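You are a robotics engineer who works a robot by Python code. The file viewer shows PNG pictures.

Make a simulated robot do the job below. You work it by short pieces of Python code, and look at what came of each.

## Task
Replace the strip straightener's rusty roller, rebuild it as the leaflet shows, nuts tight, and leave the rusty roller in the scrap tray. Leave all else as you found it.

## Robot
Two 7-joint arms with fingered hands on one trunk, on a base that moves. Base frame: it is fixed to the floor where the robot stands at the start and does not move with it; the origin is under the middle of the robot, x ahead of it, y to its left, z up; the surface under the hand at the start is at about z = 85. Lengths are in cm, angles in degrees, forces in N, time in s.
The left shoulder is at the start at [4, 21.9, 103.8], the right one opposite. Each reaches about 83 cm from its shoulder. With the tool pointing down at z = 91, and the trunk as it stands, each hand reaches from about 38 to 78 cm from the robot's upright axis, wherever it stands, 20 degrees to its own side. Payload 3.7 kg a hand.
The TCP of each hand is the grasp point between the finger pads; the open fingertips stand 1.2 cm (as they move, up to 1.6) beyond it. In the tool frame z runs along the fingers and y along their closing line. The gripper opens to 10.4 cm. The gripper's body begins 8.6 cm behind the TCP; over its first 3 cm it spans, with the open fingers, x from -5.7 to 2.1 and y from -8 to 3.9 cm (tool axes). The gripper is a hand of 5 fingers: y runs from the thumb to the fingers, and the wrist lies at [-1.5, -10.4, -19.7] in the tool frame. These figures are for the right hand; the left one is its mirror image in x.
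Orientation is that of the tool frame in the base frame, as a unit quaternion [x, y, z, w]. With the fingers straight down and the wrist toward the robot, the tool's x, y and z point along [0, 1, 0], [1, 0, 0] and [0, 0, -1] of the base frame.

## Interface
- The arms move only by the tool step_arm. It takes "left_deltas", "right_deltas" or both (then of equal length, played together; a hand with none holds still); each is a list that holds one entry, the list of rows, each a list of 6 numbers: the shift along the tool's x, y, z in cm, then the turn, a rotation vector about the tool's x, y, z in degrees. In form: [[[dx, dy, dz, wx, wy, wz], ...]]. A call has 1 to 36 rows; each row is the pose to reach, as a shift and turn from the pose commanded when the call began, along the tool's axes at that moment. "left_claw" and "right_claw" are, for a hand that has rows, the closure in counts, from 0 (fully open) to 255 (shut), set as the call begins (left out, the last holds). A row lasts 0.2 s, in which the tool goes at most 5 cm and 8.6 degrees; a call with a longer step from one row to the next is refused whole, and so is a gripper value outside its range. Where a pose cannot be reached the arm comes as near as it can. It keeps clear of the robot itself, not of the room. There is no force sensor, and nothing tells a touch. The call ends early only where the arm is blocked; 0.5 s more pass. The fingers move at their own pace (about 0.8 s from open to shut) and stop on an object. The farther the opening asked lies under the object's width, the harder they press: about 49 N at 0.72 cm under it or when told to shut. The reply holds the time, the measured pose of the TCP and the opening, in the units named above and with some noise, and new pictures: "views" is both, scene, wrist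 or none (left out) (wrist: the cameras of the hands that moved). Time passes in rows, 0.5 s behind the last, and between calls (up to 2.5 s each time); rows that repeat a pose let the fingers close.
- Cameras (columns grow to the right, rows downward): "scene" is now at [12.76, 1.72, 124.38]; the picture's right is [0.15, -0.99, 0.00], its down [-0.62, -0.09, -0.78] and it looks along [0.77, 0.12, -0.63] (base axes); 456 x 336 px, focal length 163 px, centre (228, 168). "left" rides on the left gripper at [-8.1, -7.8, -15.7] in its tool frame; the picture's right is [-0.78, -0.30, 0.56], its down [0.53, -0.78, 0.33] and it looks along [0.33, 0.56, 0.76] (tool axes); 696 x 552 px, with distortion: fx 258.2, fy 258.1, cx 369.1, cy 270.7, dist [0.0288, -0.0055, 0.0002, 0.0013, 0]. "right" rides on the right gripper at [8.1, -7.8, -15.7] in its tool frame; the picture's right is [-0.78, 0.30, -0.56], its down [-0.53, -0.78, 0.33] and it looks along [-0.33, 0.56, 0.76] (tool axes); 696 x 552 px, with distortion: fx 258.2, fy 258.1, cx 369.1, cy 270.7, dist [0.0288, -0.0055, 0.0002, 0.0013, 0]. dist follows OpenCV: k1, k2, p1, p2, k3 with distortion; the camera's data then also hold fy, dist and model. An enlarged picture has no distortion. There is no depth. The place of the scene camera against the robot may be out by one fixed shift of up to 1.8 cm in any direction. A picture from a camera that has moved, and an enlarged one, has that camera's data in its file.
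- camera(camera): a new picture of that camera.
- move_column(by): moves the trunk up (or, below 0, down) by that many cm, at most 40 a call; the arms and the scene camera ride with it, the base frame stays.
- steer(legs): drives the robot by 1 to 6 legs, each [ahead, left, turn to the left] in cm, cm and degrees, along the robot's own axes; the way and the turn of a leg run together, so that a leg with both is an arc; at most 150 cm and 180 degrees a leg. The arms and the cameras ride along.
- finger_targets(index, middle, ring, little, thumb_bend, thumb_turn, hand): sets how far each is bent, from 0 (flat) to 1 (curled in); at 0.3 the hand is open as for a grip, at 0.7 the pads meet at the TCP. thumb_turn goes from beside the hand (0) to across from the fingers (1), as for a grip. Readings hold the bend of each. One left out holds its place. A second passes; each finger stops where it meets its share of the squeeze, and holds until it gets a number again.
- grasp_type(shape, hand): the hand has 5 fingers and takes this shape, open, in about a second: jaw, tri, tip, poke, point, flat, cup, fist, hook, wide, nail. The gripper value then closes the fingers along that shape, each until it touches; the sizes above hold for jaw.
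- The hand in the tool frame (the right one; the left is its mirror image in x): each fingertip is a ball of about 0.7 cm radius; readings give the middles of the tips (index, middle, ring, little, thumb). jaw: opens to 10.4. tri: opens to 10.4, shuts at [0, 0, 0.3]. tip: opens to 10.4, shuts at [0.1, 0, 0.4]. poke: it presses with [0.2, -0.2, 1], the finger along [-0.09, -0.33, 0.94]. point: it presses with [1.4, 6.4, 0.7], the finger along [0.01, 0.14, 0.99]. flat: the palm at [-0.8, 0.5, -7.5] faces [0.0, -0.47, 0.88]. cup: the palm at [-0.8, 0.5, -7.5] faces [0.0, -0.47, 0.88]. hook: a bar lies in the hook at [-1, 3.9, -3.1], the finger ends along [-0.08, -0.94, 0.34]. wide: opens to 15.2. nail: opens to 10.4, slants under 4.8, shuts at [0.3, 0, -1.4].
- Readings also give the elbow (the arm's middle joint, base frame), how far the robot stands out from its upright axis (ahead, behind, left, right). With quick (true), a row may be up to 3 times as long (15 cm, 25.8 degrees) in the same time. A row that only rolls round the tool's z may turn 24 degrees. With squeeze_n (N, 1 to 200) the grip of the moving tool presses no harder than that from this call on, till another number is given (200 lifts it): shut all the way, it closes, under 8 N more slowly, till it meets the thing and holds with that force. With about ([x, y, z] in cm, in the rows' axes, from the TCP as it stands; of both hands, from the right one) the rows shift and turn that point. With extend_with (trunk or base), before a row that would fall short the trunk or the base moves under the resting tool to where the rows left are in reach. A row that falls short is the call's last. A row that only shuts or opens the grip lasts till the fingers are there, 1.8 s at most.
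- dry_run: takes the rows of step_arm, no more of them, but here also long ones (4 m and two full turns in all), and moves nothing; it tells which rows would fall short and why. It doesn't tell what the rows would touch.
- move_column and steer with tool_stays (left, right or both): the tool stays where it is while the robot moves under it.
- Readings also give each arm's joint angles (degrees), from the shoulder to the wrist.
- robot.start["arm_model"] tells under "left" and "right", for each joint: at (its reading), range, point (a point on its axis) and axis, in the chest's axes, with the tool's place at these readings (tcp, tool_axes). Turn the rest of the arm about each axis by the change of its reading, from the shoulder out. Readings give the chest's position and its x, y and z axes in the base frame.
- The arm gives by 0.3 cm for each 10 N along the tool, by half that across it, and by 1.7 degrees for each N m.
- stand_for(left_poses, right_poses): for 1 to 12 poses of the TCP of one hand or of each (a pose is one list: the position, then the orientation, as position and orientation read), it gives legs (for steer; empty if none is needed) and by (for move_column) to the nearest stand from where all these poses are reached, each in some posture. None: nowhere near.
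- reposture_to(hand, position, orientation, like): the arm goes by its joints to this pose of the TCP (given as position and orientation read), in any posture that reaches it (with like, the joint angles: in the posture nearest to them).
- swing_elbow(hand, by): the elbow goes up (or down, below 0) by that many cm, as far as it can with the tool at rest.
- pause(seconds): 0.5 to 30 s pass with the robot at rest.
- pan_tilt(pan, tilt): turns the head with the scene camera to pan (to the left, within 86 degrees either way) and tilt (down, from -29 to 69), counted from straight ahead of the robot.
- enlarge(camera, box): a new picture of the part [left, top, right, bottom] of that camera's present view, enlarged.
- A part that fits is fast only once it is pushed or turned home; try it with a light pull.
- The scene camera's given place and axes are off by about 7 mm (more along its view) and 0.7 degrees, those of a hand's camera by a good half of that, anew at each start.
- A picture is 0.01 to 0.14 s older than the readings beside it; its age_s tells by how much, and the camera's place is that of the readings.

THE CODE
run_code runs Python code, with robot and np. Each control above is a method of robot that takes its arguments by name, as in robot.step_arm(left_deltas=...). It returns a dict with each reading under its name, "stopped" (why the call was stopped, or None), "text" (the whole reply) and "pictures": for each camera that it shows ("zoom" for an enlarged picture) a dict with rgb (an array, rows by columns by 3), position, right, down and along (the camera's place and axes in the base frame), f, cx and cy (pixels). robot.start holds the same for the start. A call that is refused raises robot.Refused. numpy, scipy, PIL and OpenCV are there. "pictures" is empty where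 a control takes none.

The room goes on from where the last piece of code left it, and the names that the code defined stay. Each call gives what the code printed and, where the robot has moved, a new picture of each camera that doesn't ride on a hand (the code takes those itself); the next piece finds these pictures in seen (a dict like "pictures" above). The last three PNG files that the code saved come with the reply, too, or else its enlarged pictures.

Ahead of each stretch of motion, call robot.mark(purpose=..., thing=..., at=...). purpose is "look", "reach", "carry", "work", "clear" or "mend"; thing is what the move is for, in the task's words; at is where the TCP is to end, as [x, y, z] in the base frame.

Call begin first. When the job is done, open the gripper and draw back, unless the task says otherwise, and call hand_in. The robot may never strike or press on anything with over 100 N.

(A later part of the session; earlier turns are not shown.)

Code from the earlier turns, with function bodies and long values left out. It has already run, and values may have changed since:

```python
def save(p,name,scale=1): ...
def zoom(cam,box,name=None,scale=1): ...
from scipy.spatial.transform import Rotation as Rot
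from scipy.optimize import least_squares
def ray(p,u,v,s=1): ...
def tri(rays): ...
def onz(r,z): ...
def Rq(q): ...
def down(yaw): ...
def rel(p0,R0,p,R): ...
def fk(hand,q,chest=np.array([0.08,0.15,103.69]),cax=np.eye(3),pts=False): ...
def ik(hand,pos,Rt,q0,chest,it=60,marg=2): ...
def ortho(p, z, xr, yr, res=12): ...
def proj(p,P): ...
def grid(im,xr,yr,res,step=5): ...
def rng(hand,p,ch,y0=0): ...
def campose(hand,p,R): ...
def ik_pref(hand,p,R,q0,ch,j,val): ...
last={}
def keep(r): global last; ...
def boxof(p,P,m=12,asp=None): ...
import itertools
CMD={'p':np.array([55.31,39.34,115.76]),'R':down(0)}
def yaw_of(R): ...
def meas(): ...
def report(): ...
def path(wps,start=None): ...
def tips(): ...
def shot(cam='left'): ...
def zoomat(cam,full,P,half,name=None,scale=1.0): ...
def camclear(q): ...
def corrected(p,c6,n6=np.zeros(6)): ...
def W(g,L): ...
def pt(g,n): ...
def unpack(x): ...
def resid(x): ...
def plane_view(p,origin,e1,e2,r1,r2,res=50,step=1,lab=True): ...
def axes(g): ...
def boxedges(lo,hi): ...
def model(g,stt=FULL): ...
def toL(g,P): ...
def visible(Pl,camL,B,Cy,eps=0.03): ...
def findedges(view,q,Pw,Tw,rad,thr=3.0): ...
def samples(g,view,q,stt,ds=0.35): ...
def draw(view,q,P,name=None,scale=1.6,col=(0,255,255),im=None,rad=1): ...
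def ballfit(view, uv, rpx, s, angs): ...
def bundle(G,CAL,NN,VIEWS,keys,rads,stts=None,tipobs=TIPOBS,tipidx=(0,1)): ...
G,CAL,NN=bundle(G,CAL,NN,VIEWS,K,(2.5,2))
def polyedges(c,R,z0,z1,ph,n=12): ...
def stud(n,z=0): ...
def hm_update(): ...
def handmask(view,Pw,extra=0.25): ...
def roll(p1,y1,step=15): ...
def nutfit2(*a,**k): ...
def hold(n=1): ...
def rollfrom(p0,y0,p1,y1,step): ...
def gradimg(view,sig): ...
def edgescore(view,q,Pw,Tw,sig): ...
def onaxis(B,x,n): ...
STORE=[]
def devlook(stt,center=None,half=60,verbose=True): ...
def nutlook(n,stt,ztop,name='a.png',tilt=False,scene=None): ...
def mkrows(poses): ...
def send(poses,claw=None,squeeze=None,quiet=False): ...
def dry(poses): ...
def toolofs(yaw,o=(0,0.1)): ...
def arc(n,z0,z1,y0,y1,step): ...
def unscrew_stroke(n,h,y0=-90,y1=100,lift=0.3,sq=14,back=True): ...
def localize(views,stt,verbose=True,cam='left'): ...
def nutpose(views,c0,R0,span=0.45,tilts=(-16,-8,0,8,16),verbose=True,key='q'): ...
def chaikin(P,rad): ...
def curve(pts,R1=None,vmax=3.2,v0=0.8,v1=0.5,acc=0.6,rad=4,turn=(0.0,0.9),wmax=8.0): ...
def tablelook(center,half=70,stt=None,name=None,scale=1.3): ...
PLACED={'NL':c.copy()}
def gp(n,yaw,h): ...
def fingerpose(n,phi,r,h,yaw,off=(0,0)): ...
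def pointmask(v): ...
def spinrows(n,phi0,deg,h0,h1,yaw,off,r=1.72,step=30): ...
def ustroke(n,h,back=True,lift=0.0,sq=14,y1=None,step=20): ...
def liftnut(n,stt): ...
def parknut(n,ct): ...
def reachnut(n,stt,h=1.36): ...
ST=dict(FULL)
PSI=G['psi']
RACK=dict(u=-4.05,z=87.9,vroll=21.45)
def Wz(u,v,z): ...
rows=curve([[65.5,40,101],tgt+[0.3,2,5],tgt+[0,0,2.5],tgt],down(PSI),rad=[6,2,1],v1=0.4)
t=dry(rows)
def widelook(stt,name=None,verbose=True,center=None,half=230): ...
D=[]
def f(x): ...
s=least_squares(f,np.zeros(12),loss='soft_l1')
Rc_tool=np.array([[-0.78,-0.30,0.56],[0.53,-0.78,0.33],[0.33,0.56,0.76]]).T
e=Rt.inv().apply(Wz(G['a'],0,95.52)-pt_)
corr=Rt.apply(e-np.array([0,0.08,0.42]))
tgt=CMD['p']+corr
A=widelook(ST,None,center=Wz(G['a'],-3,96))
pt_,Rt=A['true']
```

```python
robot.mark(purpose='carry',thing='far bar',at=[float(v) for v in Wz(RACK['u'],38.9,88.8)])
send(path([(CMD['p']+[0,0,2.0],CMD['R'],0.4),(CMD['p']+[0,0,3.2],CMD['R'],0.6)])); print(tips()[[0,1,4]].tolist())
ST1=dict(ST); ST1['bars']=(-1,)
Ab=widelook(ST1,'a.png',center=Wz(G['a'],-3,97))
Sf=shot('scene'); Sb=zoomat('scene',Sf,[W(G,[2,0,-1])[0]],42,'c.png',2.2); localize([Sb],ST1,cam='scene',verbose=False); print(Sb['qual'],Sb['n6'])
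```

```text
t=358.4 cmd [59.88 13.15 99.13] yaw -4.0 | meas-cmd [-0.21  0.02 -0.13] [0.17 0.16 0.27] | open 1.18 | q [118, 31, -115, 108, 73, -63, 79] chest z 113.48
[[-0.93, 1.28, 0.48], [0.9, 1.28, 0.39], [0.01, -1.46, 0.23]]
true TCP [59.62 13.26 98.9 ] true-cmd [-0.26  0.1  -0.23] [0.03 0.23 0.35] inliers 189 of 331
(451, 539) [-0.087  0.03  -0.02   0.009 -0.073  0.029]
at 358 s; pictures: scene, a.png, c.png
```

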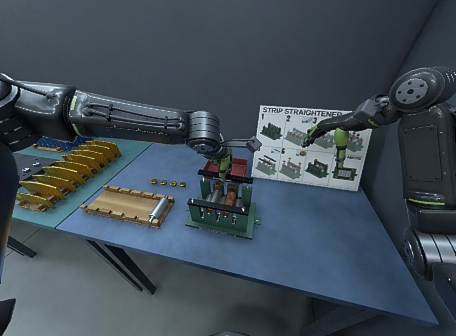

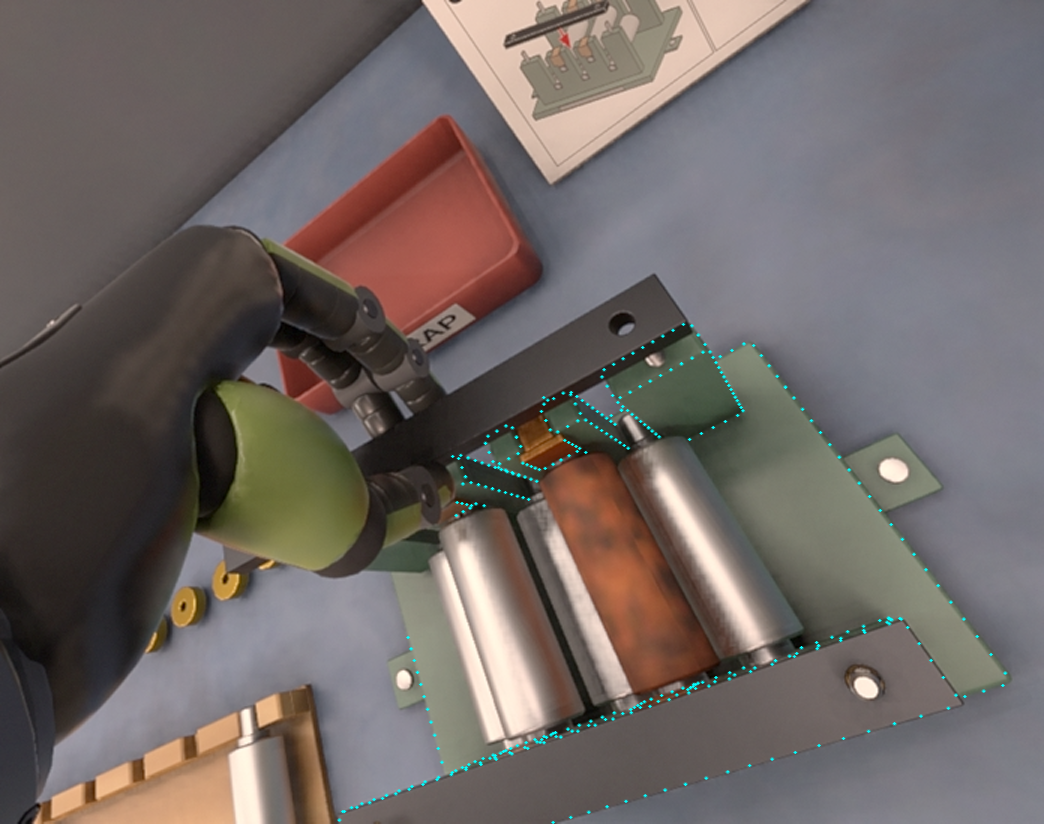

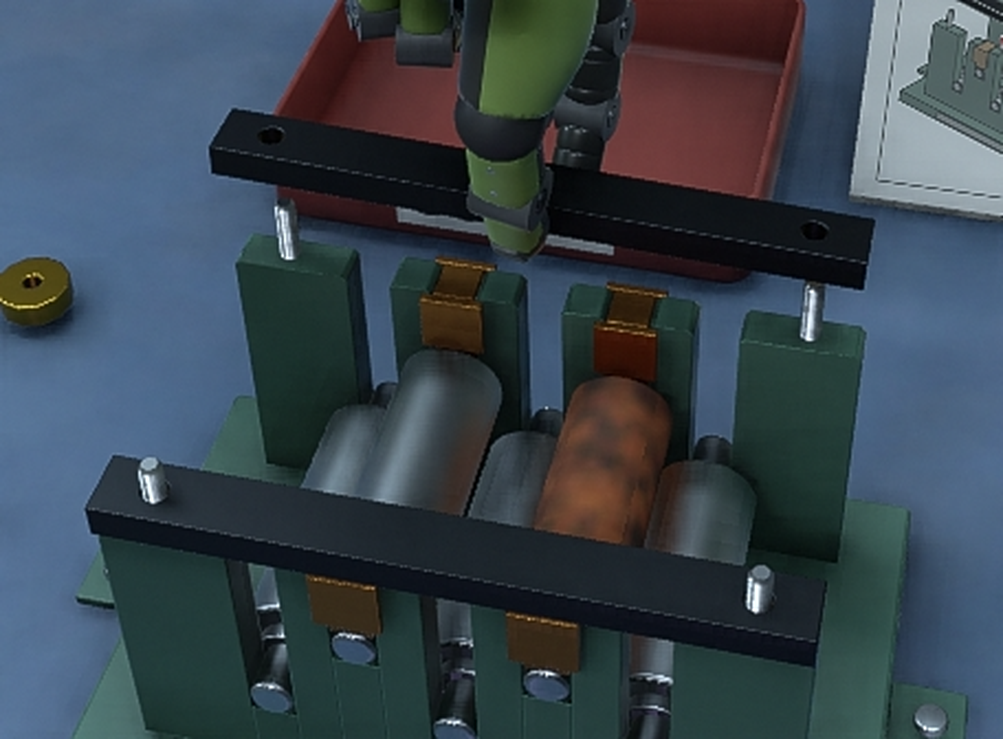

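```python
def circ(c,r,n=12,ax=2):
    a=np.linspace(0,2*np.pi,n+1); o=[i for i in range(3) if i!=ax]; P=np.tile(np.array(c,float),(n+1,1)); P[:,o[0]]+=r*np.cos(a); P[:,o[1]]+=r*np.sin(a); return [(P[i],P[i+1]) for i in range(n)]
def barpart():
    lo,hi=[-G['w'],-G['l'],-G['t']/2],[G['w'],G['l'],G['t']/2]
    return dict(E=np.array(boxedges(lo,hi)+circ([0,G['b'],G['t']/2],0.34)+circ([0,-G['b'],G['t']/2],0.34)),B=[(lo,hi)],Cy=[],ds=0.25)
def partsamples(part,c,R,v,stt=None):
    q=v['q']; cl=R.inv().apply(q['position']-c); E=part['E'] if 'Efun' not in part else part['Efun'](cl)
    Ln=np.linalg.norm(E[:,1]-E[:,0],axis=1); P=[];T=[]
    for e,l in zip(E,Ln):
        n=max(1,int(l/(part['ds']*(1 if l<4 else 1.6)))); ts=(np.arange(n)+.5)/n; P.append(e[0]+(e[1]-e[0])*ts[:,None]); T.append(np.tile((e[1]-e[0])/l,(n,1)))
    P=np.vstack(P);T=np.vstack(T); m=visible(P,cl,part['B'],part['Cy']); Pw=c+R.apply(P)
    vv=dict(v); vv['position']=q['position']; vv['cmd']=v.get('hand',v['cmd']); m&=~handmask(vv,Pw,0.08)
    if stt is not None:
        _,B_,Cy_=model(G,stt); m&=visible(toL(G,Pw),toL(G,q['position'])[0],B_,Cy_,0.1)
    return P[m],T[m]
def partfit(part,views,c0,R0,stt=None,sp=0.4,sr=4.0,rads=(8,5,3,2),coarse=0.4,verbose=True,thr=2.0):
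    c0=np.array(c0,float); x=np.zeros(6); pose=lambda x:(c0+x[:3],Rot.from_rotvec(x[3:],degrees=True)*R0)
    if coarse:
        S_=[partsamples(part,c0,R0,v,stt) for v in views]; best=None; g=np.arange(-coarse,coarse+1e-6,coarse/4)
        for s in itertools.product(g,g,g):
            sc=sum(edgescore(v,v['q'],c0+np.array(s)+R0.apply(P),R0.apply(T),2.0) for v,(P,T) in zip(views,S_) if len(P))-2*np.linalg.norm(s)**2
            if best is None or sc>best[0]: best=(sc,s)
        x[:3]=best[1]
    for rad in rads:
        c,R=pose(x); data=[]
        for v in views:
            P,T=partsamples(part,c,R,v,stt)
            if len(P)==0: continue
            tg,nn,ok=findedges(v,v['q'],c+R.apply(P),R.apply(T),rad,thr); data.append((v['q'],P[ok],tg[ok],nn[ok]))
        def err(x):
            c,R=pose(x); return [((proj(q,c+R.apply(P))-tg)*nn).sum(1) for q,P,tg,nn in data if len(P)]
        def f(x):
            e=np.concatenate(err(x))/(0.7 if rad<4 else 1.5); return np.r_[np.sign(e)*np.sqrt(np.log1p(e*e)),x[:3]/sp,x[3:]/sr]
        x=least_squares(f,x).x
    c,R=pose(x); inl=[(int((np.abs(e)<0.9).sum()),len(e)) for e in err(x)]
    if verbose: print('part: device coords',toL(G,c)[0].round(3),'rot vs device',(RD().inv()*R).as_rotvec(degrees=True).round(2),'inliers',inl)
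    return c,R
def RD(): return Rot.from_euler('z',G['psi'],degrees=True)
def drawpart(part,v,c,R,name,scale=1.5,stt=None,im=None):
    P,T=partsamples(part,c,R,v,stt); return draw(v,v['q'],c+R.apply(P),name,scale,im=im,col=(255,0,0))
BAR=barpart(); pt_,Rt=Ab['true']; Ab['hand']=Sb['hand']=(pt_,Rt)
c0=pt_+Rt.apply([-0.26,-0.11,0.27])
cb,Rb=partfit(BAR,[Ab],c0,RD()); partfit(BAR,[Sb],c0,RD()); cb,Rb=partfit(BAR,[Ab,Sb],c0,RD())
print('in tool',Rt.inv().apply(cb-pt_)); drawpart(BAR,Sb,cb,Rb,'b.png',2.0);
def carry_bar_to_rack(v,cb,Rb,pt_,Rt):
    Rin=Rt.inv()*Rb; cin=Rt.inv().apply(cb-pt_); R1=down(PSI+90); tgt=Wz(RACK['u'],v,RACK['z']+G['t']/2+0.02)-R1.apply(cin); p0=CMD['p']
    rows=curve([[p0[0],p0[1]+2,102],tgt+[0,-3,11],tgt+[0,0,4],tgt+[0,0,0.5]],R1,turn=(0.1,0.8),rad=[2,5,2],vmax=2.8,v1=0.4); t=dry(rows); print(len(rows),t,tgt); assert t.startswith('every')
    send(rows); return tgt,R1
tgtB,R1=carry_bar_to_rack(38.9,cb,Rb,pt_,Rt)
Lf=shot(); A=zoomat('left',Lf,[CMD['p']],200,'a.png',1.3); zoomat('scene',shot('scene'),[CMD['p']],45,'c.png',2.0);
```

```text
part: device coords [4.884 0.122 2.606] rot vs device [ 0.83 -0.46 -0.93] inliers [(80, 83)]
part: device coords [4.904 0.159 2.638] rot vs device [ 1.84 -0.85 -0.36] inliers [(157, 159)]
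part: device coords [4.844 0.143 2.692] rot vs device [ 1.67 -0.63 -0.53] inliers [(80, 84), (156, 159)]
in tool [-0.134  0.006  0.217]
21 every row is in reach [53.312 52.411 88.61 ]
t=363.6 cmd [53.31 52.41 89.11] yaw 86.0 | meas-cmd [-0.06 -0.02 -0.13] [-0.11  0.   -0.24] | open 1.17 | q [110, 67, -124, 100, 62, -91, 121] chest z 113.44
at 364 s; pictures: scene, b.png, a.png, c.png
```

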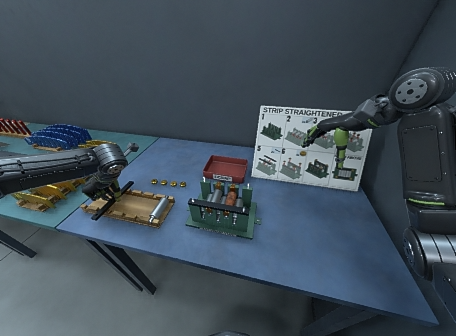

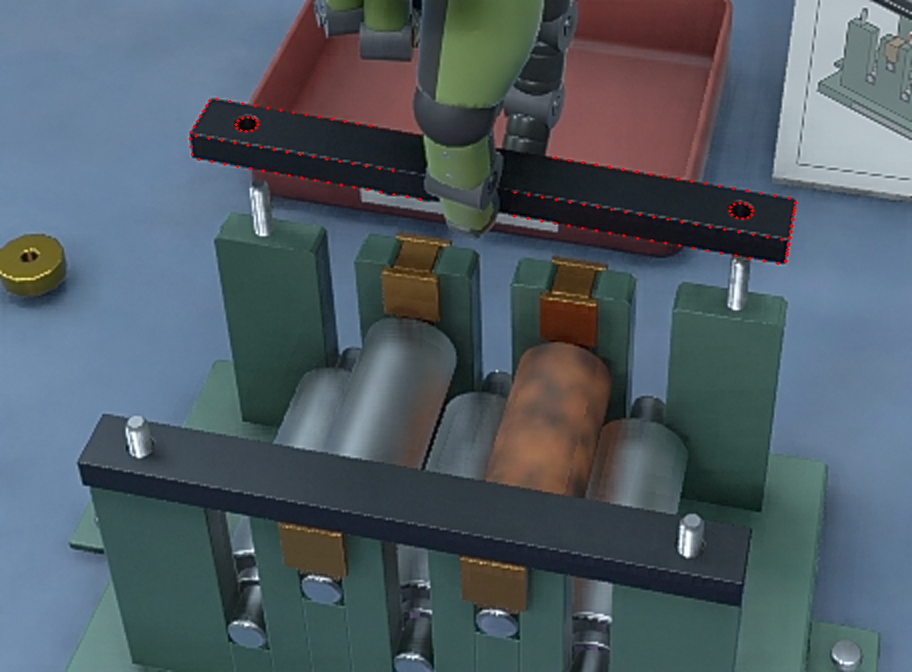

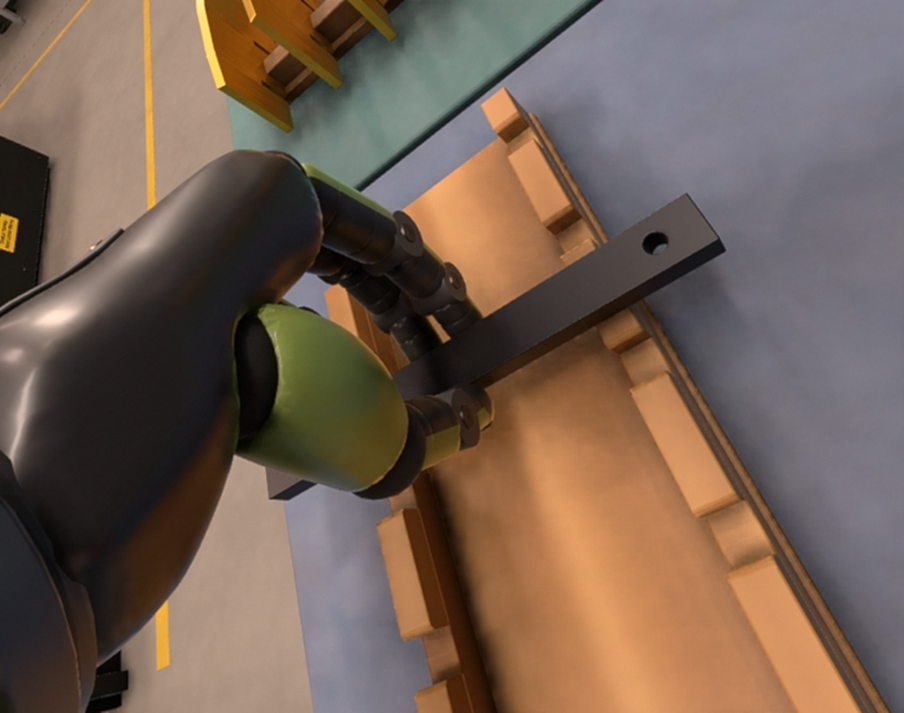

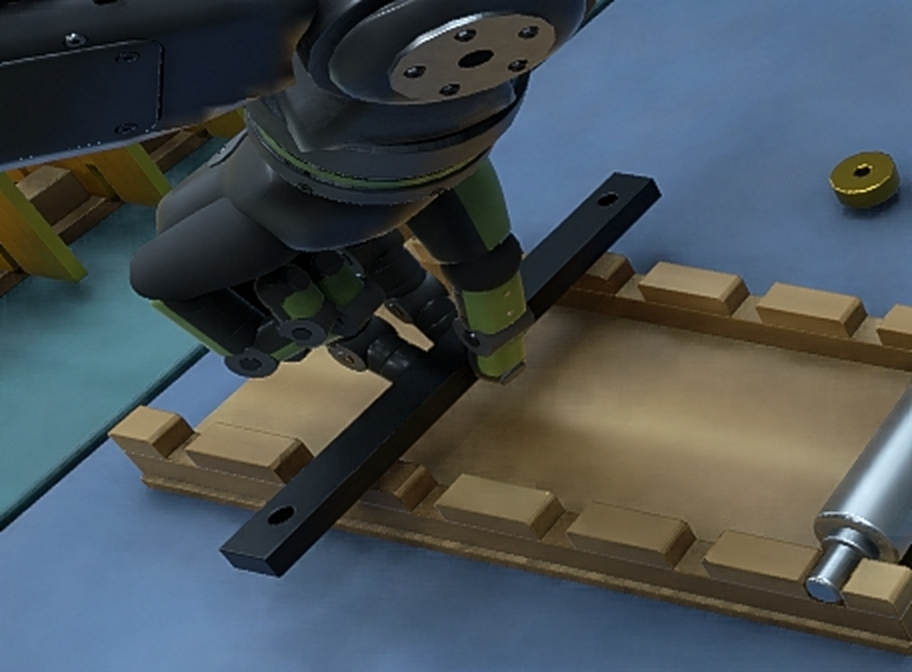

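```python
send(path([(tgtB+[0,0,0.04],R1,0.25)]))
robot.mark(purpose='clear',thing='far bar',at=[float(v) for v in tgtB+[0,0,4]])
send(hold(1)+path([(tgtB+[0,0,0.9],R1,0.9),(tgtB+[0,0,4],R1,1.6)]),claw=175,quiet=True)
def freeviews(center,hl=200,hs=45):
    Lf=shot(); A=zoomat('left',Lf,[center],hl); A['q']=corrected(A,CAL['left']); A['hand']=A['true']=A['meas']
    Sf=shot('scene'); SA=zoomat('scene',Sf,[W(G,[0,0,-3])[0]],50); S=zoomat('scene',Sf,[center],hs); localize([SA],CUR,cam='scene',verbose=False)
    S['q']=corrected(S,CAL['scene'],SA['n6'] if SA['qual'][0]>200 else np.zeros(6)); S['hand']=A['meas']; return A,S
CUR=ST1; RB90=Rot.from_euler('z',PSI+90,degrees=True)
A,S=freeviews(tgtB); BARPOSE={}
BARPOSE[1]=partfit(BAR,[S,A],Wz(RACK['u'],38.9,88.38),RB90); drawpart(BAR,S,*BARPOSE[1],'c.png',2.0)
tgt=Wz(-G['a'],0,96.02)+[0.12,0.08,0]; p0=CMD['p']
rows=curve([p0+[0,-4,9],tgt+[0,3,6],tgt+[0,0,2.5],tgt],down(PSI),rad=[5,3,1],v1=0.35,turn=(0.1,0.85)); t=dry(rows); print(len(rows),t); assert t.startswith('every')
robot.mark(purpose='reach',thing='near bar',at=[float(v) for v in tgt])
send(rows,claw=168)
A=widelook(ST1,'a.png',center=Wz(-G['a']+3,-3,94)); pt_,Rt=A['true']; print('bar centre in tool',Rt.inv().apply(Wz(-G['a'],0,95.52)-pt_),tips()[[0,1,4]].tolist())
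```

```text
t=364.3 cmd [53.31 52.41 88.65] yaw 86.0 | meas-cmd [-0.09 -0.05  0.13] [ 0.    0.   -0.24] | open 1.17 | q [109, 67, -124, 100, 62, -91, 121] chest z 113.45
part: device coords [-4.122 38.871 -7.771] rot vs device [ 0.19 -0.29 89.82] inliers [(178, 179), (92, 103)]
19 every row is in reach
t=371.2 cmd [50.01 13.74 96.02] yaw -4.0 | meas-cmd [-0.11 -0.24  0.1 ] [-0.24  0.09  0.03] | open 3.48 | q [113, 38, -110, 131, 62, -74, 95] chest z 113.53
true TCP [50.02 13.51 96.14] true-cmd [ 0.01 -0.23  0.12] [-0.37  0.    0.07] inliers 274 of 346
bar centre in tool [ 0.142 -0.14   0.615] [[-0.91, 2.51, 0.42], [0.9, 2.51, 0.46], [0.0, -2.6, 0.33]]
at 371 s; pictures: scene, c.png, a.png
```

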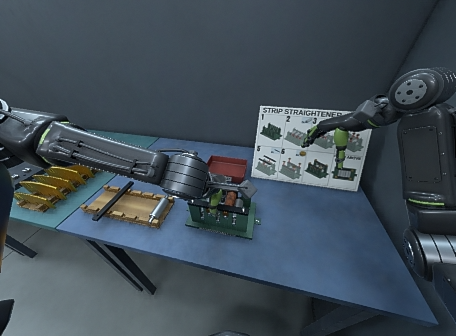

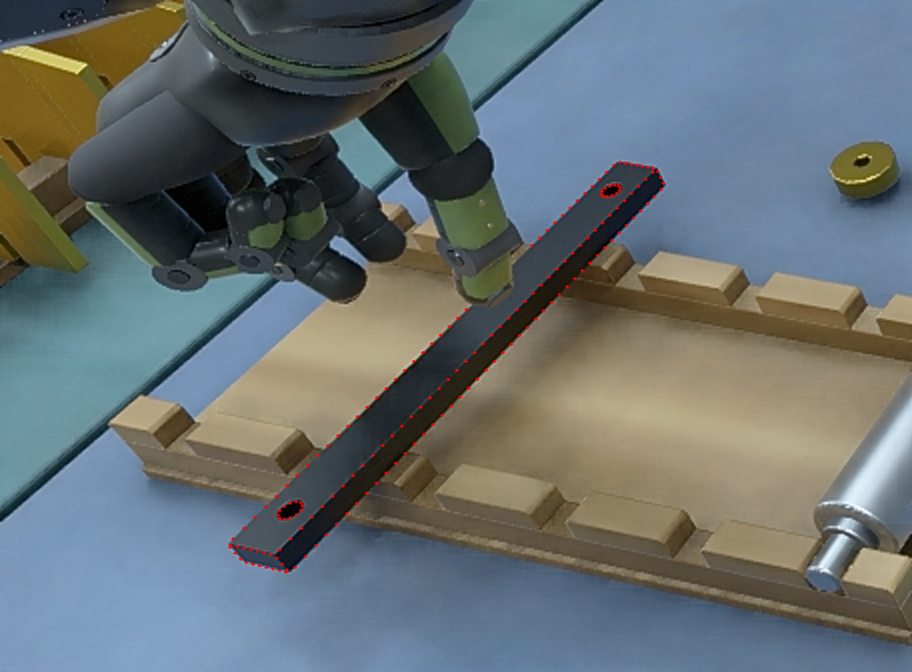

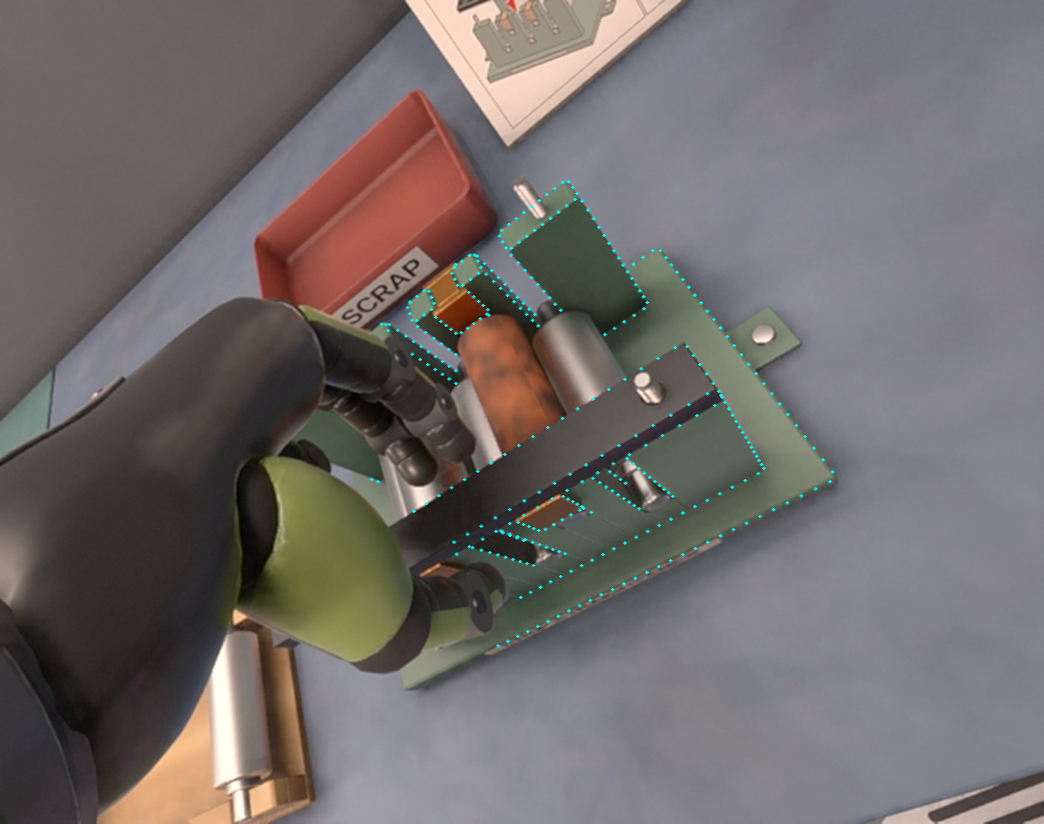

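```python
send([(CMD['p']+[-0.05,0,-0.08],down(PSI))]*2,claw=255,squeeze=16,quiet=True)
if last['left_opening']>1.45: send(hold(1),quiet=True)
report(); print(tips()[[0,1,4]].tolist())
robot.mark(purpose='carry',thing='near bar',at=[float(v) for v in Wz(RACK['u'],33.9,88.7)])
send(path([(CMD['p']+[0,0,2.0],CMD['R'],0.4),(CMD['p']+[0,0,3.2],CMD['R'],0.6)])); print(tips()[[0,1,4]].tolist())
ST0=dict(ST); ST0['bars']=(); CUR=ST0
Ab=widelook(ST0,None,center=Wz(-G['a']+3,-3,96)); pt_,Rt=Ab['true']; Ab['hand']=(pt_,Rt)
cb,Rb=partfit(BAR,[Ab],pt_+Rt.apply([0,0,0.35]),RD()); print('in tool',Rt.inv().apply(cb-pt_)); drawpart(BAR,Ab,cb,Rb,'a.png',1.4);
```

```text
t=372.9 cmd [49.96 13.74 95.94] yaw -4.0 | meas-cmd [-0.12 -0.21  0.04] [-0.16  0.01  0.03] | open 1.18 | q [113, 38, -110, 131, 62, -74, 95] chest z 113.58
[[-0.88, 1.3, 0.41], [0.98, 1.41, 0.43], [-0.03, -1.35, 0.29]]
t=374.7 cmd [49.96 13.74 99.14] yaw -4.0 | meas-cmd [-0.18  0.07 -0.01] [-0.24  0.09  0.03] | open 1.15 | q [116, 39, -106, 130, 68, -75, 91] chest z 113.58
[[-0.88, 1.3, 0.41], [0.98, 1.41, 0.43], [-0.03, -1.35, 0.29]]
true TCP [49.62 13.79 99.04] true-cmd [-0.33  0.05 -0.1 ] [-0.36  0.16  0.07] inliers 253 of 365
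part: device coords [-5.029  0.201  2.485] rot vs device [-1.75  0.5  -1.23] inliers [(83, 89)]
in tool [0.095 0.142 0.565]
at 375 s; pictures: scene, a.png
```

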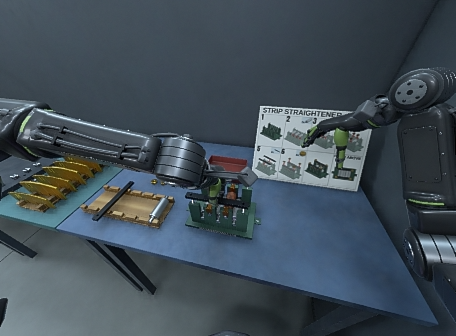

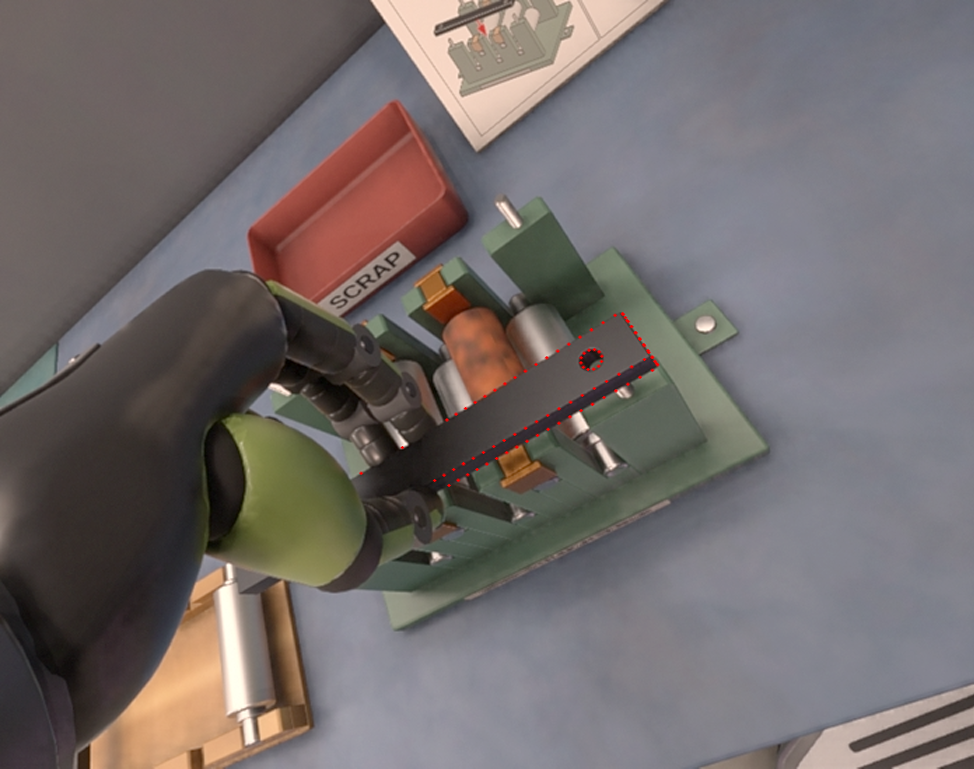

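```python
RACK['z']=87.8
tgtB,R1=carry_bar_to_rack(33.9,cb,Rb,pt_,Rt)
send(path([(tgtB+[0,0,0.03],R1,0.25)]))
robot.mark(purpose='clear',thing='near bar',at=[float(v) for v in tgtB+[0,0,4]])
send(hold(1)+path([(tgtB+[0,0,0.9],R1,0.9),(tgtB+[0,0,4],R1,1.6)]),claw=175,quiet=True)
A,S=freeviews(tgtB)
BARPOSE[-1]=partfit(BAR,[S,A],Wz(RACK['u'],33.9,88.25),RB90); drawpart(BAR,S,*BARPOSE[-1],'c.png',1.6)
ROLLV=freeviews(Wz(RACK['u'],RACK['vroll'],87.5),110,25); save(ROLLV[0],'a.png',1.2)
Sf=shot('scene'); Sd=zoomat('scene',Sf,[W(G,[0,0,-3])[0]],42,'b.png',2.3); localize([Sd],ST0,cam='scene',verbose=False); print(Sd['qual'])
```

```text
19 every row is in reach [53.182 47.272 88.859]
t=379.4 cmd [53.18 47.27 89.36] yaw 86.0 | meas-cmd [-0.15 -0.01 -0.18] [ 0.01  0.34 -0.13] | open 1.07 | q [109, 62, -123, 105, 65, -96, 129] chest z 113.39
t=380.1 cmd [53.18 47.27 88.89] yaw 86.0 | meas-cmd [-0.1  -0.25  0.05] [ 0.12  0.23 -0.13] | open 1.06 | q [109, 62, -123, 105, 65, -95, 129] chest z 113.39
part: device coords [-4.252 33.473 -7.498] rot vs device [ 0.04  0.29 89.32] inliers [(176, 178), (81, 98)]
(513, 610)
at 382 s; pictures: scene, c.png, a.png, b.png
```

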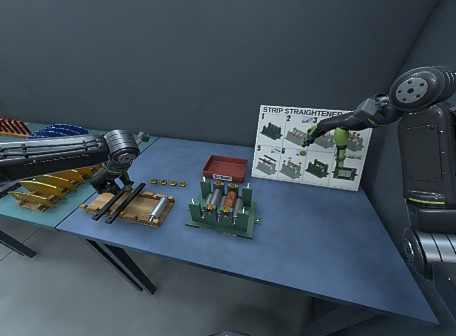

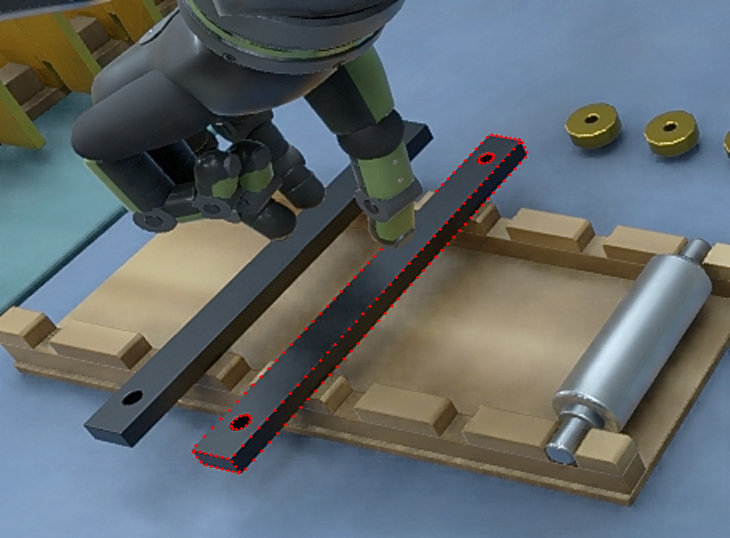

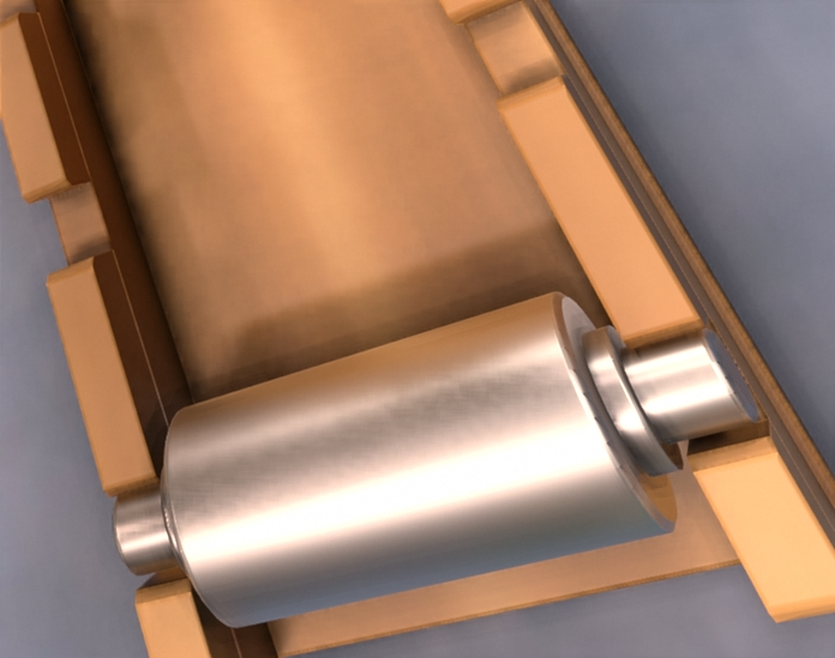

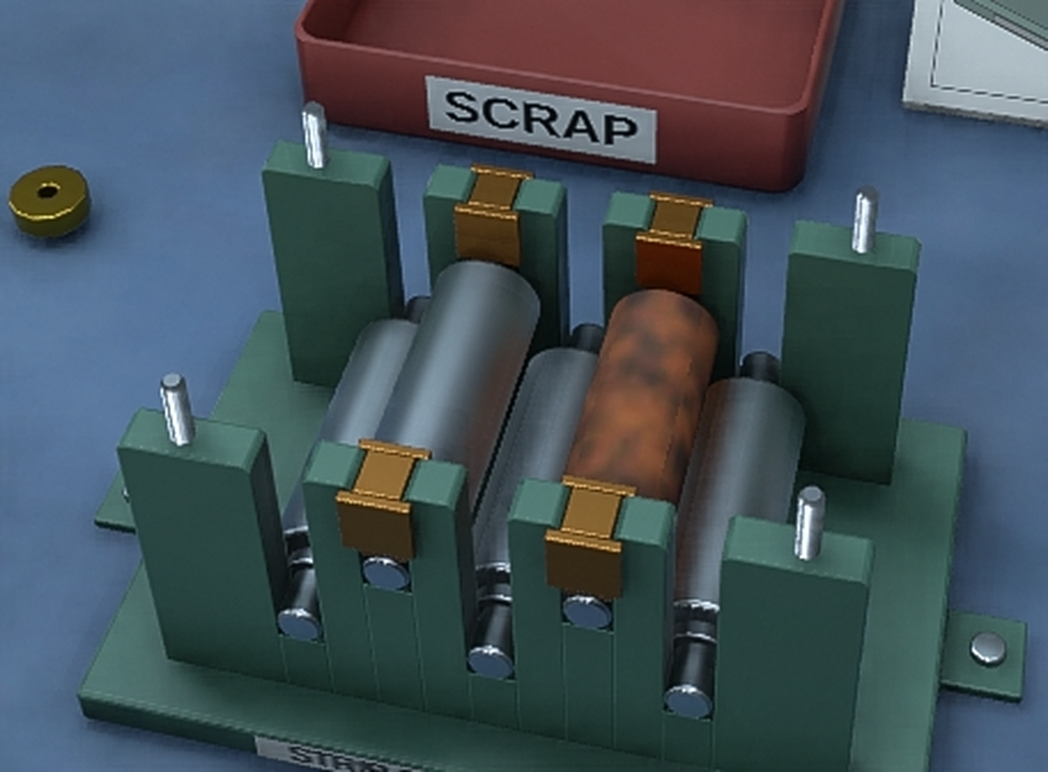

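```python
tgt=Wz(G['a'],-G['pitch'],97.3)+[0.12,0.08,0]
robot.mark(purpose='reach',thing='far block over the rusty roller',at=[float(v) for v in Wz(G['a'],-G['pitch'],94.9)])
r=keep(robot.grasp_type(shape='tip',hand='left')); p0=CMD['p']
rows=curve([p0+[0,-4,9],tgt+[-0.5,3,4.5],tgt],down(PSI),rad=[5,3],v1=0.5,turn=(0.1,0.85)); t=dry(rows); print(len(rows),t); assert t.startswith('every')
send(rows,claw=172); print(tips(),last['left_bend'])
A=widelook(ST0,'a.png',center=Wz(2,-2.5,93),half=170); pt_,Rt=A['true']
Rf=shot('right'); zoomat('right',Rf,[Wz(G['a'],-2.5,97)],70,'b.png',1.2);
```

```text
18 every row is in reach
t=388.5 cmd [59.61 10.56 97.3 ] yaw -4.0 | meas-cmd [-0.19 -0.04  0.02] [-0.16  0.17 -0.14] | open 3.27 | q [111, 29, -108, 108, 68, -68, 81] chest z 113.39
[[-0.06  2.42  0.46]
 [ 0.9  -0.39 -4.76]
 [ 2.47 -0.72 -5.46]
 [ 3.61 -0.77 -6.28]
 [ 0.05 -2.47  0.31]] [0.57, 0.93, 0.95, 0.96, 0.58, 1.0]
true TCP [59.54 10.49 97.28] true-cmd [-0.07 -0.08 -0.02] [-0.37  0.27  0.  ] inliers 254 of 391
at 389 s; pictures: scene, a.png, b.png
```

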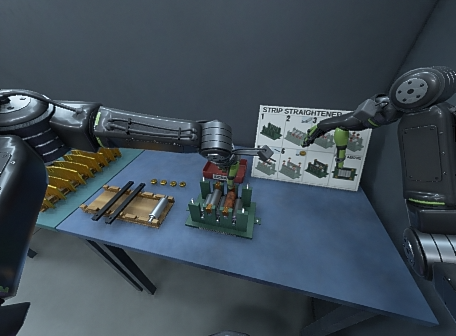

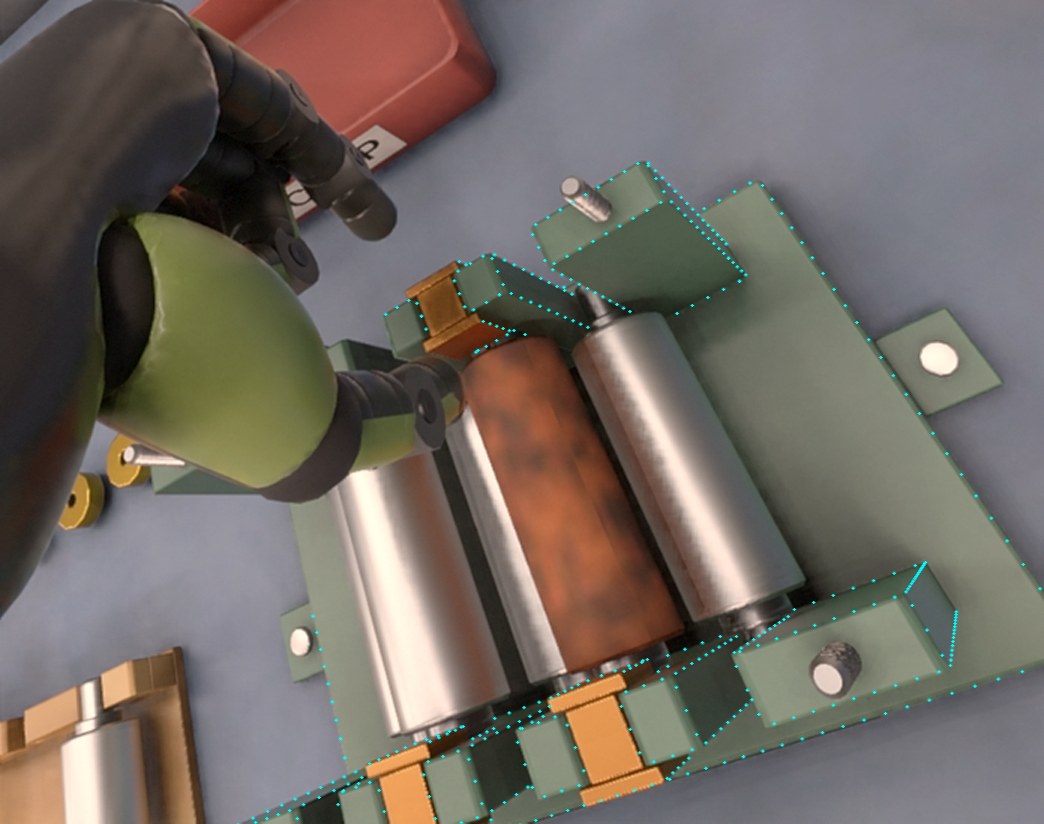

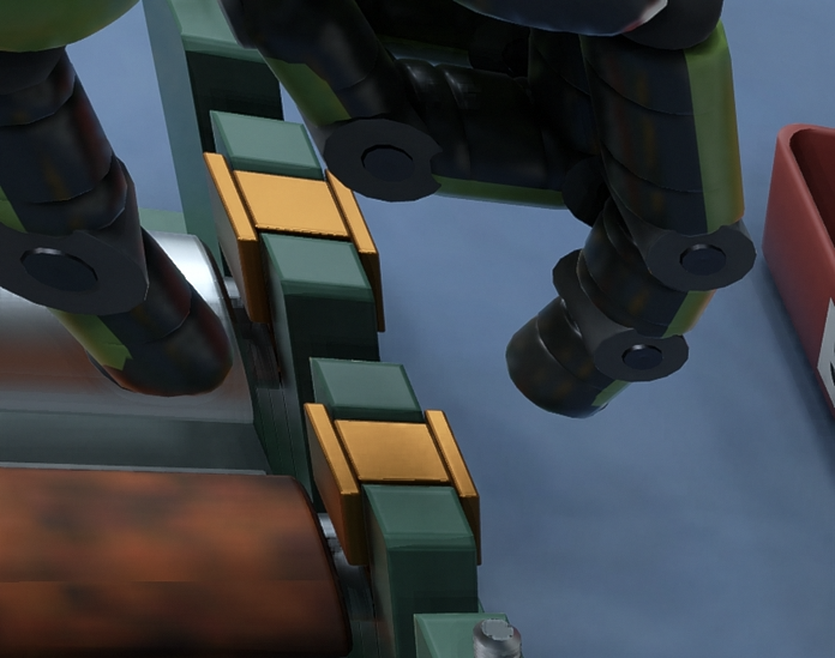

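```python
send(path([((CMD['p'][0],CMD['p'][1],95.6),CMD['R'],0.9),((CMD['p'][0],CMD['p'][1],94.97),CMD['R'],0.35)]),quiet=True)
send(hold(1),claw=255,squeeze=10); print(tips()[[0,4]].tolist())
A=widelook(ST0,None,center=Wz(2,-2.5,93),half=170); pt_,Rt=A['true']; print('block top centre in tool',Rt.inv().apply(Wz(G['a'],-2.5,95.02)-pt_))
zoomat('right',shot('right'),[Wz(G['a'],-2.5,95.5)],60,'c.png',1.2)
robot.mark(purpose='carry',thing='far block over the rusty roller',at=[67,27.7,87.6])
send(path([(CMD['p']+[0,0,2.4],CMD['R'],0.5),(CMD['p']+[0,0,4.2],CMD['R'],0.9)])); print(tips()[[0,4]].tolist())
STb=dict(ST0); STb['blocks']=((-1,1),(-1,-1),(1,1)); CUR=STb
def threeviews(stt,center,hl=70,hr=70,hs=30,lc=None):
    Lf=shot(); A=zoomat('left',Lf,[Wz(0,0,93) if lc is None else lc],200); B=zoomat('left',Lf,[center],hl); A['stt']=B['stt']=stt; hand=localize([A,B],stt); STORE.append((A,B))
    Rf=shot('right'); RA=zoomat('right',Rf,[Wz(2,0,92)],130); RB=zoomat('right',Rf,[center],hr)
    Sf=shot('scene'); SA=zoomat('scene',Sf,[Wz(0,0,92)],45); SB=zoomat('scene',Sf,[center],hs)
    for v in (RA,RB,SA,SB): v['cmd']=hand
    localize([RA,RB],stt,False,'right'); localize([SA,SB],stt,False,'scene'); print('quality',A['qual'],RA['qual'],SA['qual'])
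    for v in (A,B,RA,RB,SA,SB): v['hand']=v['true']=hand
    return dict(L=B,R=RB,S=SB,LA=A,RA=RA,SA=SA)
TV=threeviews(STb,CMD['p']-[0,0,1.8],60,70,22); save(TV['L'],'a.png',1.3); save(TV['S'],'b.png',2.0); save(TV['R'],'d.png',1.3)
```

```text
t=391.8 cmd [59.61 10.56 94.97] yaw -4.0 | meas-cmd [-0.2   0.03 -0.02] [-0.07  0.25 -0.14] | open 1.6 | q [108, 29, -109, 108, 64, -67, 83] chest z 113.39
[[0.01, 1.54, 0.42], [0.06, -1.4, 0.2]]
true TCP [59.38 10.75 95.09] true-cmd [-0.23  0.19  0.12] [-0.2   0.24 -0.06] inliers 236 of 343
block top centre in tool [-0.257  0.127  0.067]
t=393.8 cmd [59.61 10.56 99.17] yaw -4.0 | meas-cmd [ 0.03 -0.1   0.02] [-0.16  0.17 -0.14] | open 1.59 | q [112, 29, -107, 107, 70, -69, 79] chest z 113.42
[[0.01, 1.54, 0.42], [0.06, -1.4, 0.2]]
true TCP [59.75 10.54 99.35] true-cmd [ 0.14 -0.02  0.18] [-0.29  0.34 -0.04] inliers 339 of 561
quality (339, 561) (248, 340) (667, 837)
at 394 s; pictures: scene, a.png, b.png, d.png
```

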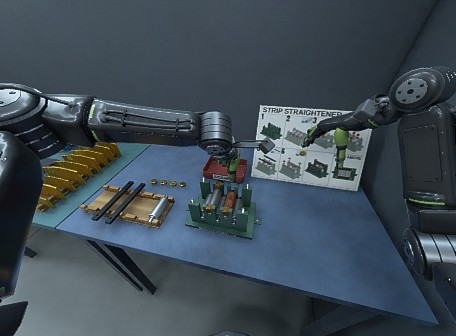

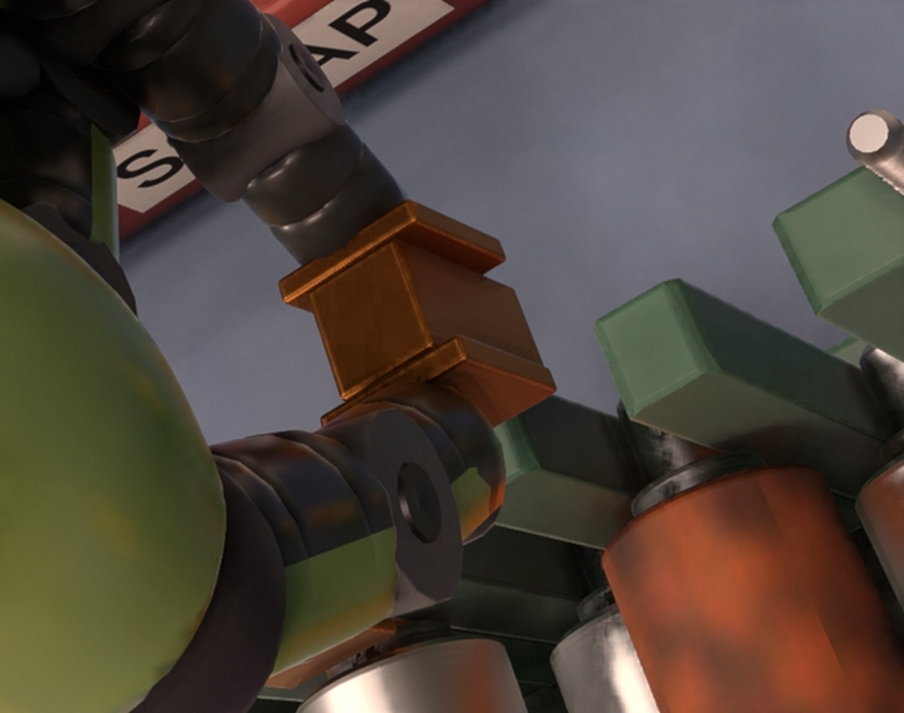

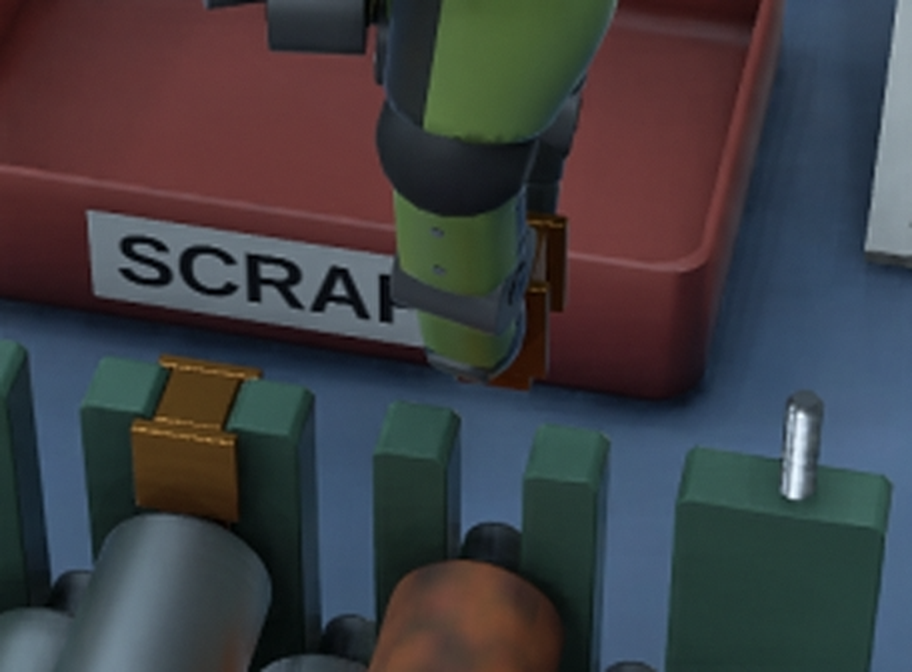

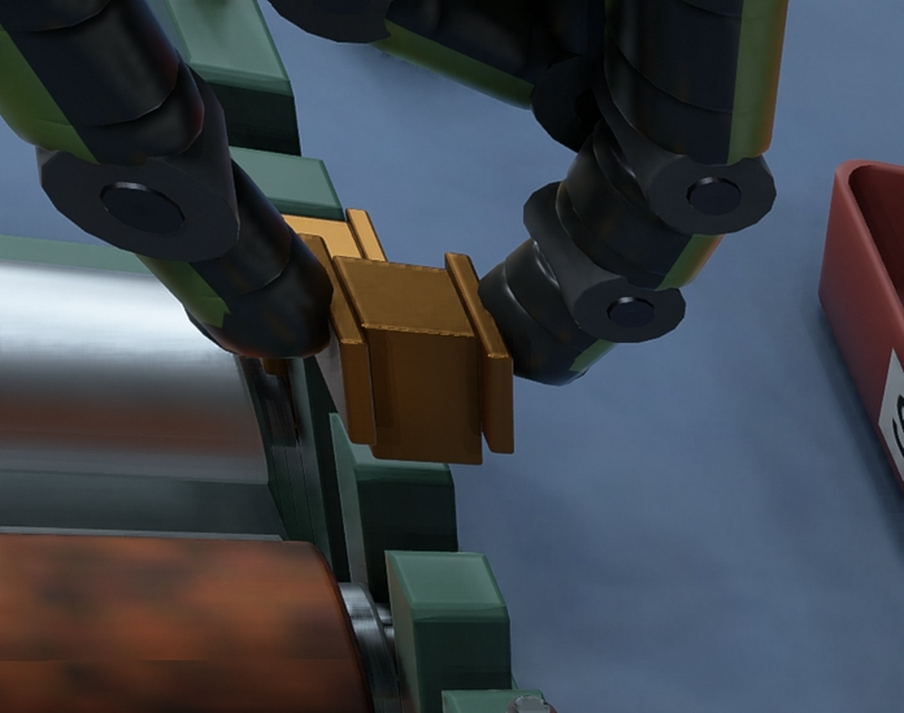

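```python
BD=dict(fw=0.89,ft=0.9,fi=0.66,fh=1.95,wv=0.57,wu=0.6,wh=2.55)
def blockpart(d=None):
    d=d or BD; Bs=[([d['fi'],-d['fw'],-d['fh']],[d['ft'],d['fw'],0]),([-d['ft'],-d['fw'],-d['fh']],[-d['fi'],d['fw'],0]),([-d['wu'],-d['wv'],-d['wh']],[d['wu'],d['wv'],0])]
    return dict(E=np.array(sum([boxedges(*b) for b in Bs],[])),B=Bs,Cy=[],ds=0.12)
BLK=blockpart(); pt_,Rt=TV['L']['true']
cb,Rb=partfit(BLK,[TV['L'],TV['R']],pt_+Rt.apply([-0.26,0.1,0.07]),RD(),STb,sr=8,rads=(12,8,5,3,2))
def dimfit(make,D0,keys,views,c,R,stt,rads=(6,4,2.5)):
    D=dict(D0); x=np.zeros(6)
    for rad in rads:
        part=make(D); E=part['E']; data=[]
        for v in views:
            cl=R.inv().apply(v['q']['position']-c); E=part['E'] if 'Efun' not in part else part['Efun'](cl); ids=[];ts=[]
            for i,e in enumerate(E):
                n=max(1,int(np.linalg.norm(e[1]-e[0])/part['ds'])); ids+=[i]*n; ts+=list((np.arange(n)+.5)/n)
            ids=np.array(ids);ts=np.array(ts); P=E[ids,0]+(E[ids,1]-E[ids,0])*ts[:,None]; T=E[ids,1]-E[ids,0]; T/=np.linalg.norm(T,axis=1,keepdims=True); Pw=c+R.apply(P)
            vv=dict(v); vv['position']=v['q']['position']; vv['cmd']=v['hand']; m=visible(P,cl,part['B'],part['Cy'])&~handmask(vv,Pw,0.08)
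            if stt is not None:
                _,B_,Cy_=model(G,stt); m&=visible(toL(G,Pw),toL(G,v['q']['position'])[0],B_,Cy_,0.1)
            tg,nn,ok=findedges(v,v['q'],Pw,R.apply(T),rad,2.0); m&=ok; data.append((v['q'],cl,ids[m],ts[m],tg[m],nn[m]))
        def f(x):
            d=dict(D); d.update(zip(keys,x[6:])); part=make(d); cc,RR=c+x[:3],Rot.from_rotvec(x[3:6],degrees=True)*R; r=[]
            for q,cl,ids,ts,tg,nn in data:
                E=part['E'] if 'Efun' not in part else part['Efun'](cl); e=((proj(q,cc+RR.apply(E[ids,0]+(E[ids,1]-E[ids,0])*ts[:,None]))-tg)*nn).sum(1)/(0.8 if rad<3 else 2); r.append(np.sign(e)*np.sqrt(np.log1p(e*e)))
            return np.concatenate(r+[x[:3]/.3,x[3:6]/5,(x[6:]-[D0[k] for k in keys])/0.2])
        x=least_squares(f,np.r_[np.zeros(6),[D[k] for k in keys]]).x; D.update(zip(keys,x[6:])); c,R=c+x[:3],Rot.from_rotvec(x[3:6],degrees=True)*R
    print({k:round(float(D[k]),3) for k in keys},toL(G,c)[0],(RD().inv()*R).as_rotvec(degrees=True)); return D,c,R
BD2,cb,Rb=dimfit(blockpart,BD,list(BD),[TV['L'],TV['R']],cb,Rb,STb,rads=(10,6,4,2.5)); BLK=blockpart(BD2)
drawpart(BLK,TV['L'],cb,Rb,'a.png',1.4,STb); drawpart(BLK,TV['R'],cb,Rb,'b.png',1.4,STb); print('in tool',Rt.inv().apply(cb-pt_))
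```

```text
part: device coords [ 4.954 -2.567  3.302] rot vs device [ 0.18 -0.9  -0.89] inliers [(94, 175), (60, 144)]
{'fw': 0.851, 'ft': 0.928, 'fi': 0.63, 'fh': 1.873, 'wv': 0.566, 'wu': 0.62, 'wh': 2.703} [ 4.922 -2.615  3.386] [-0.304 -0.169  0.526]
in tool [-0.191 -0.233 -0.022]
at 394 s; pictures: a.png, b.png
```

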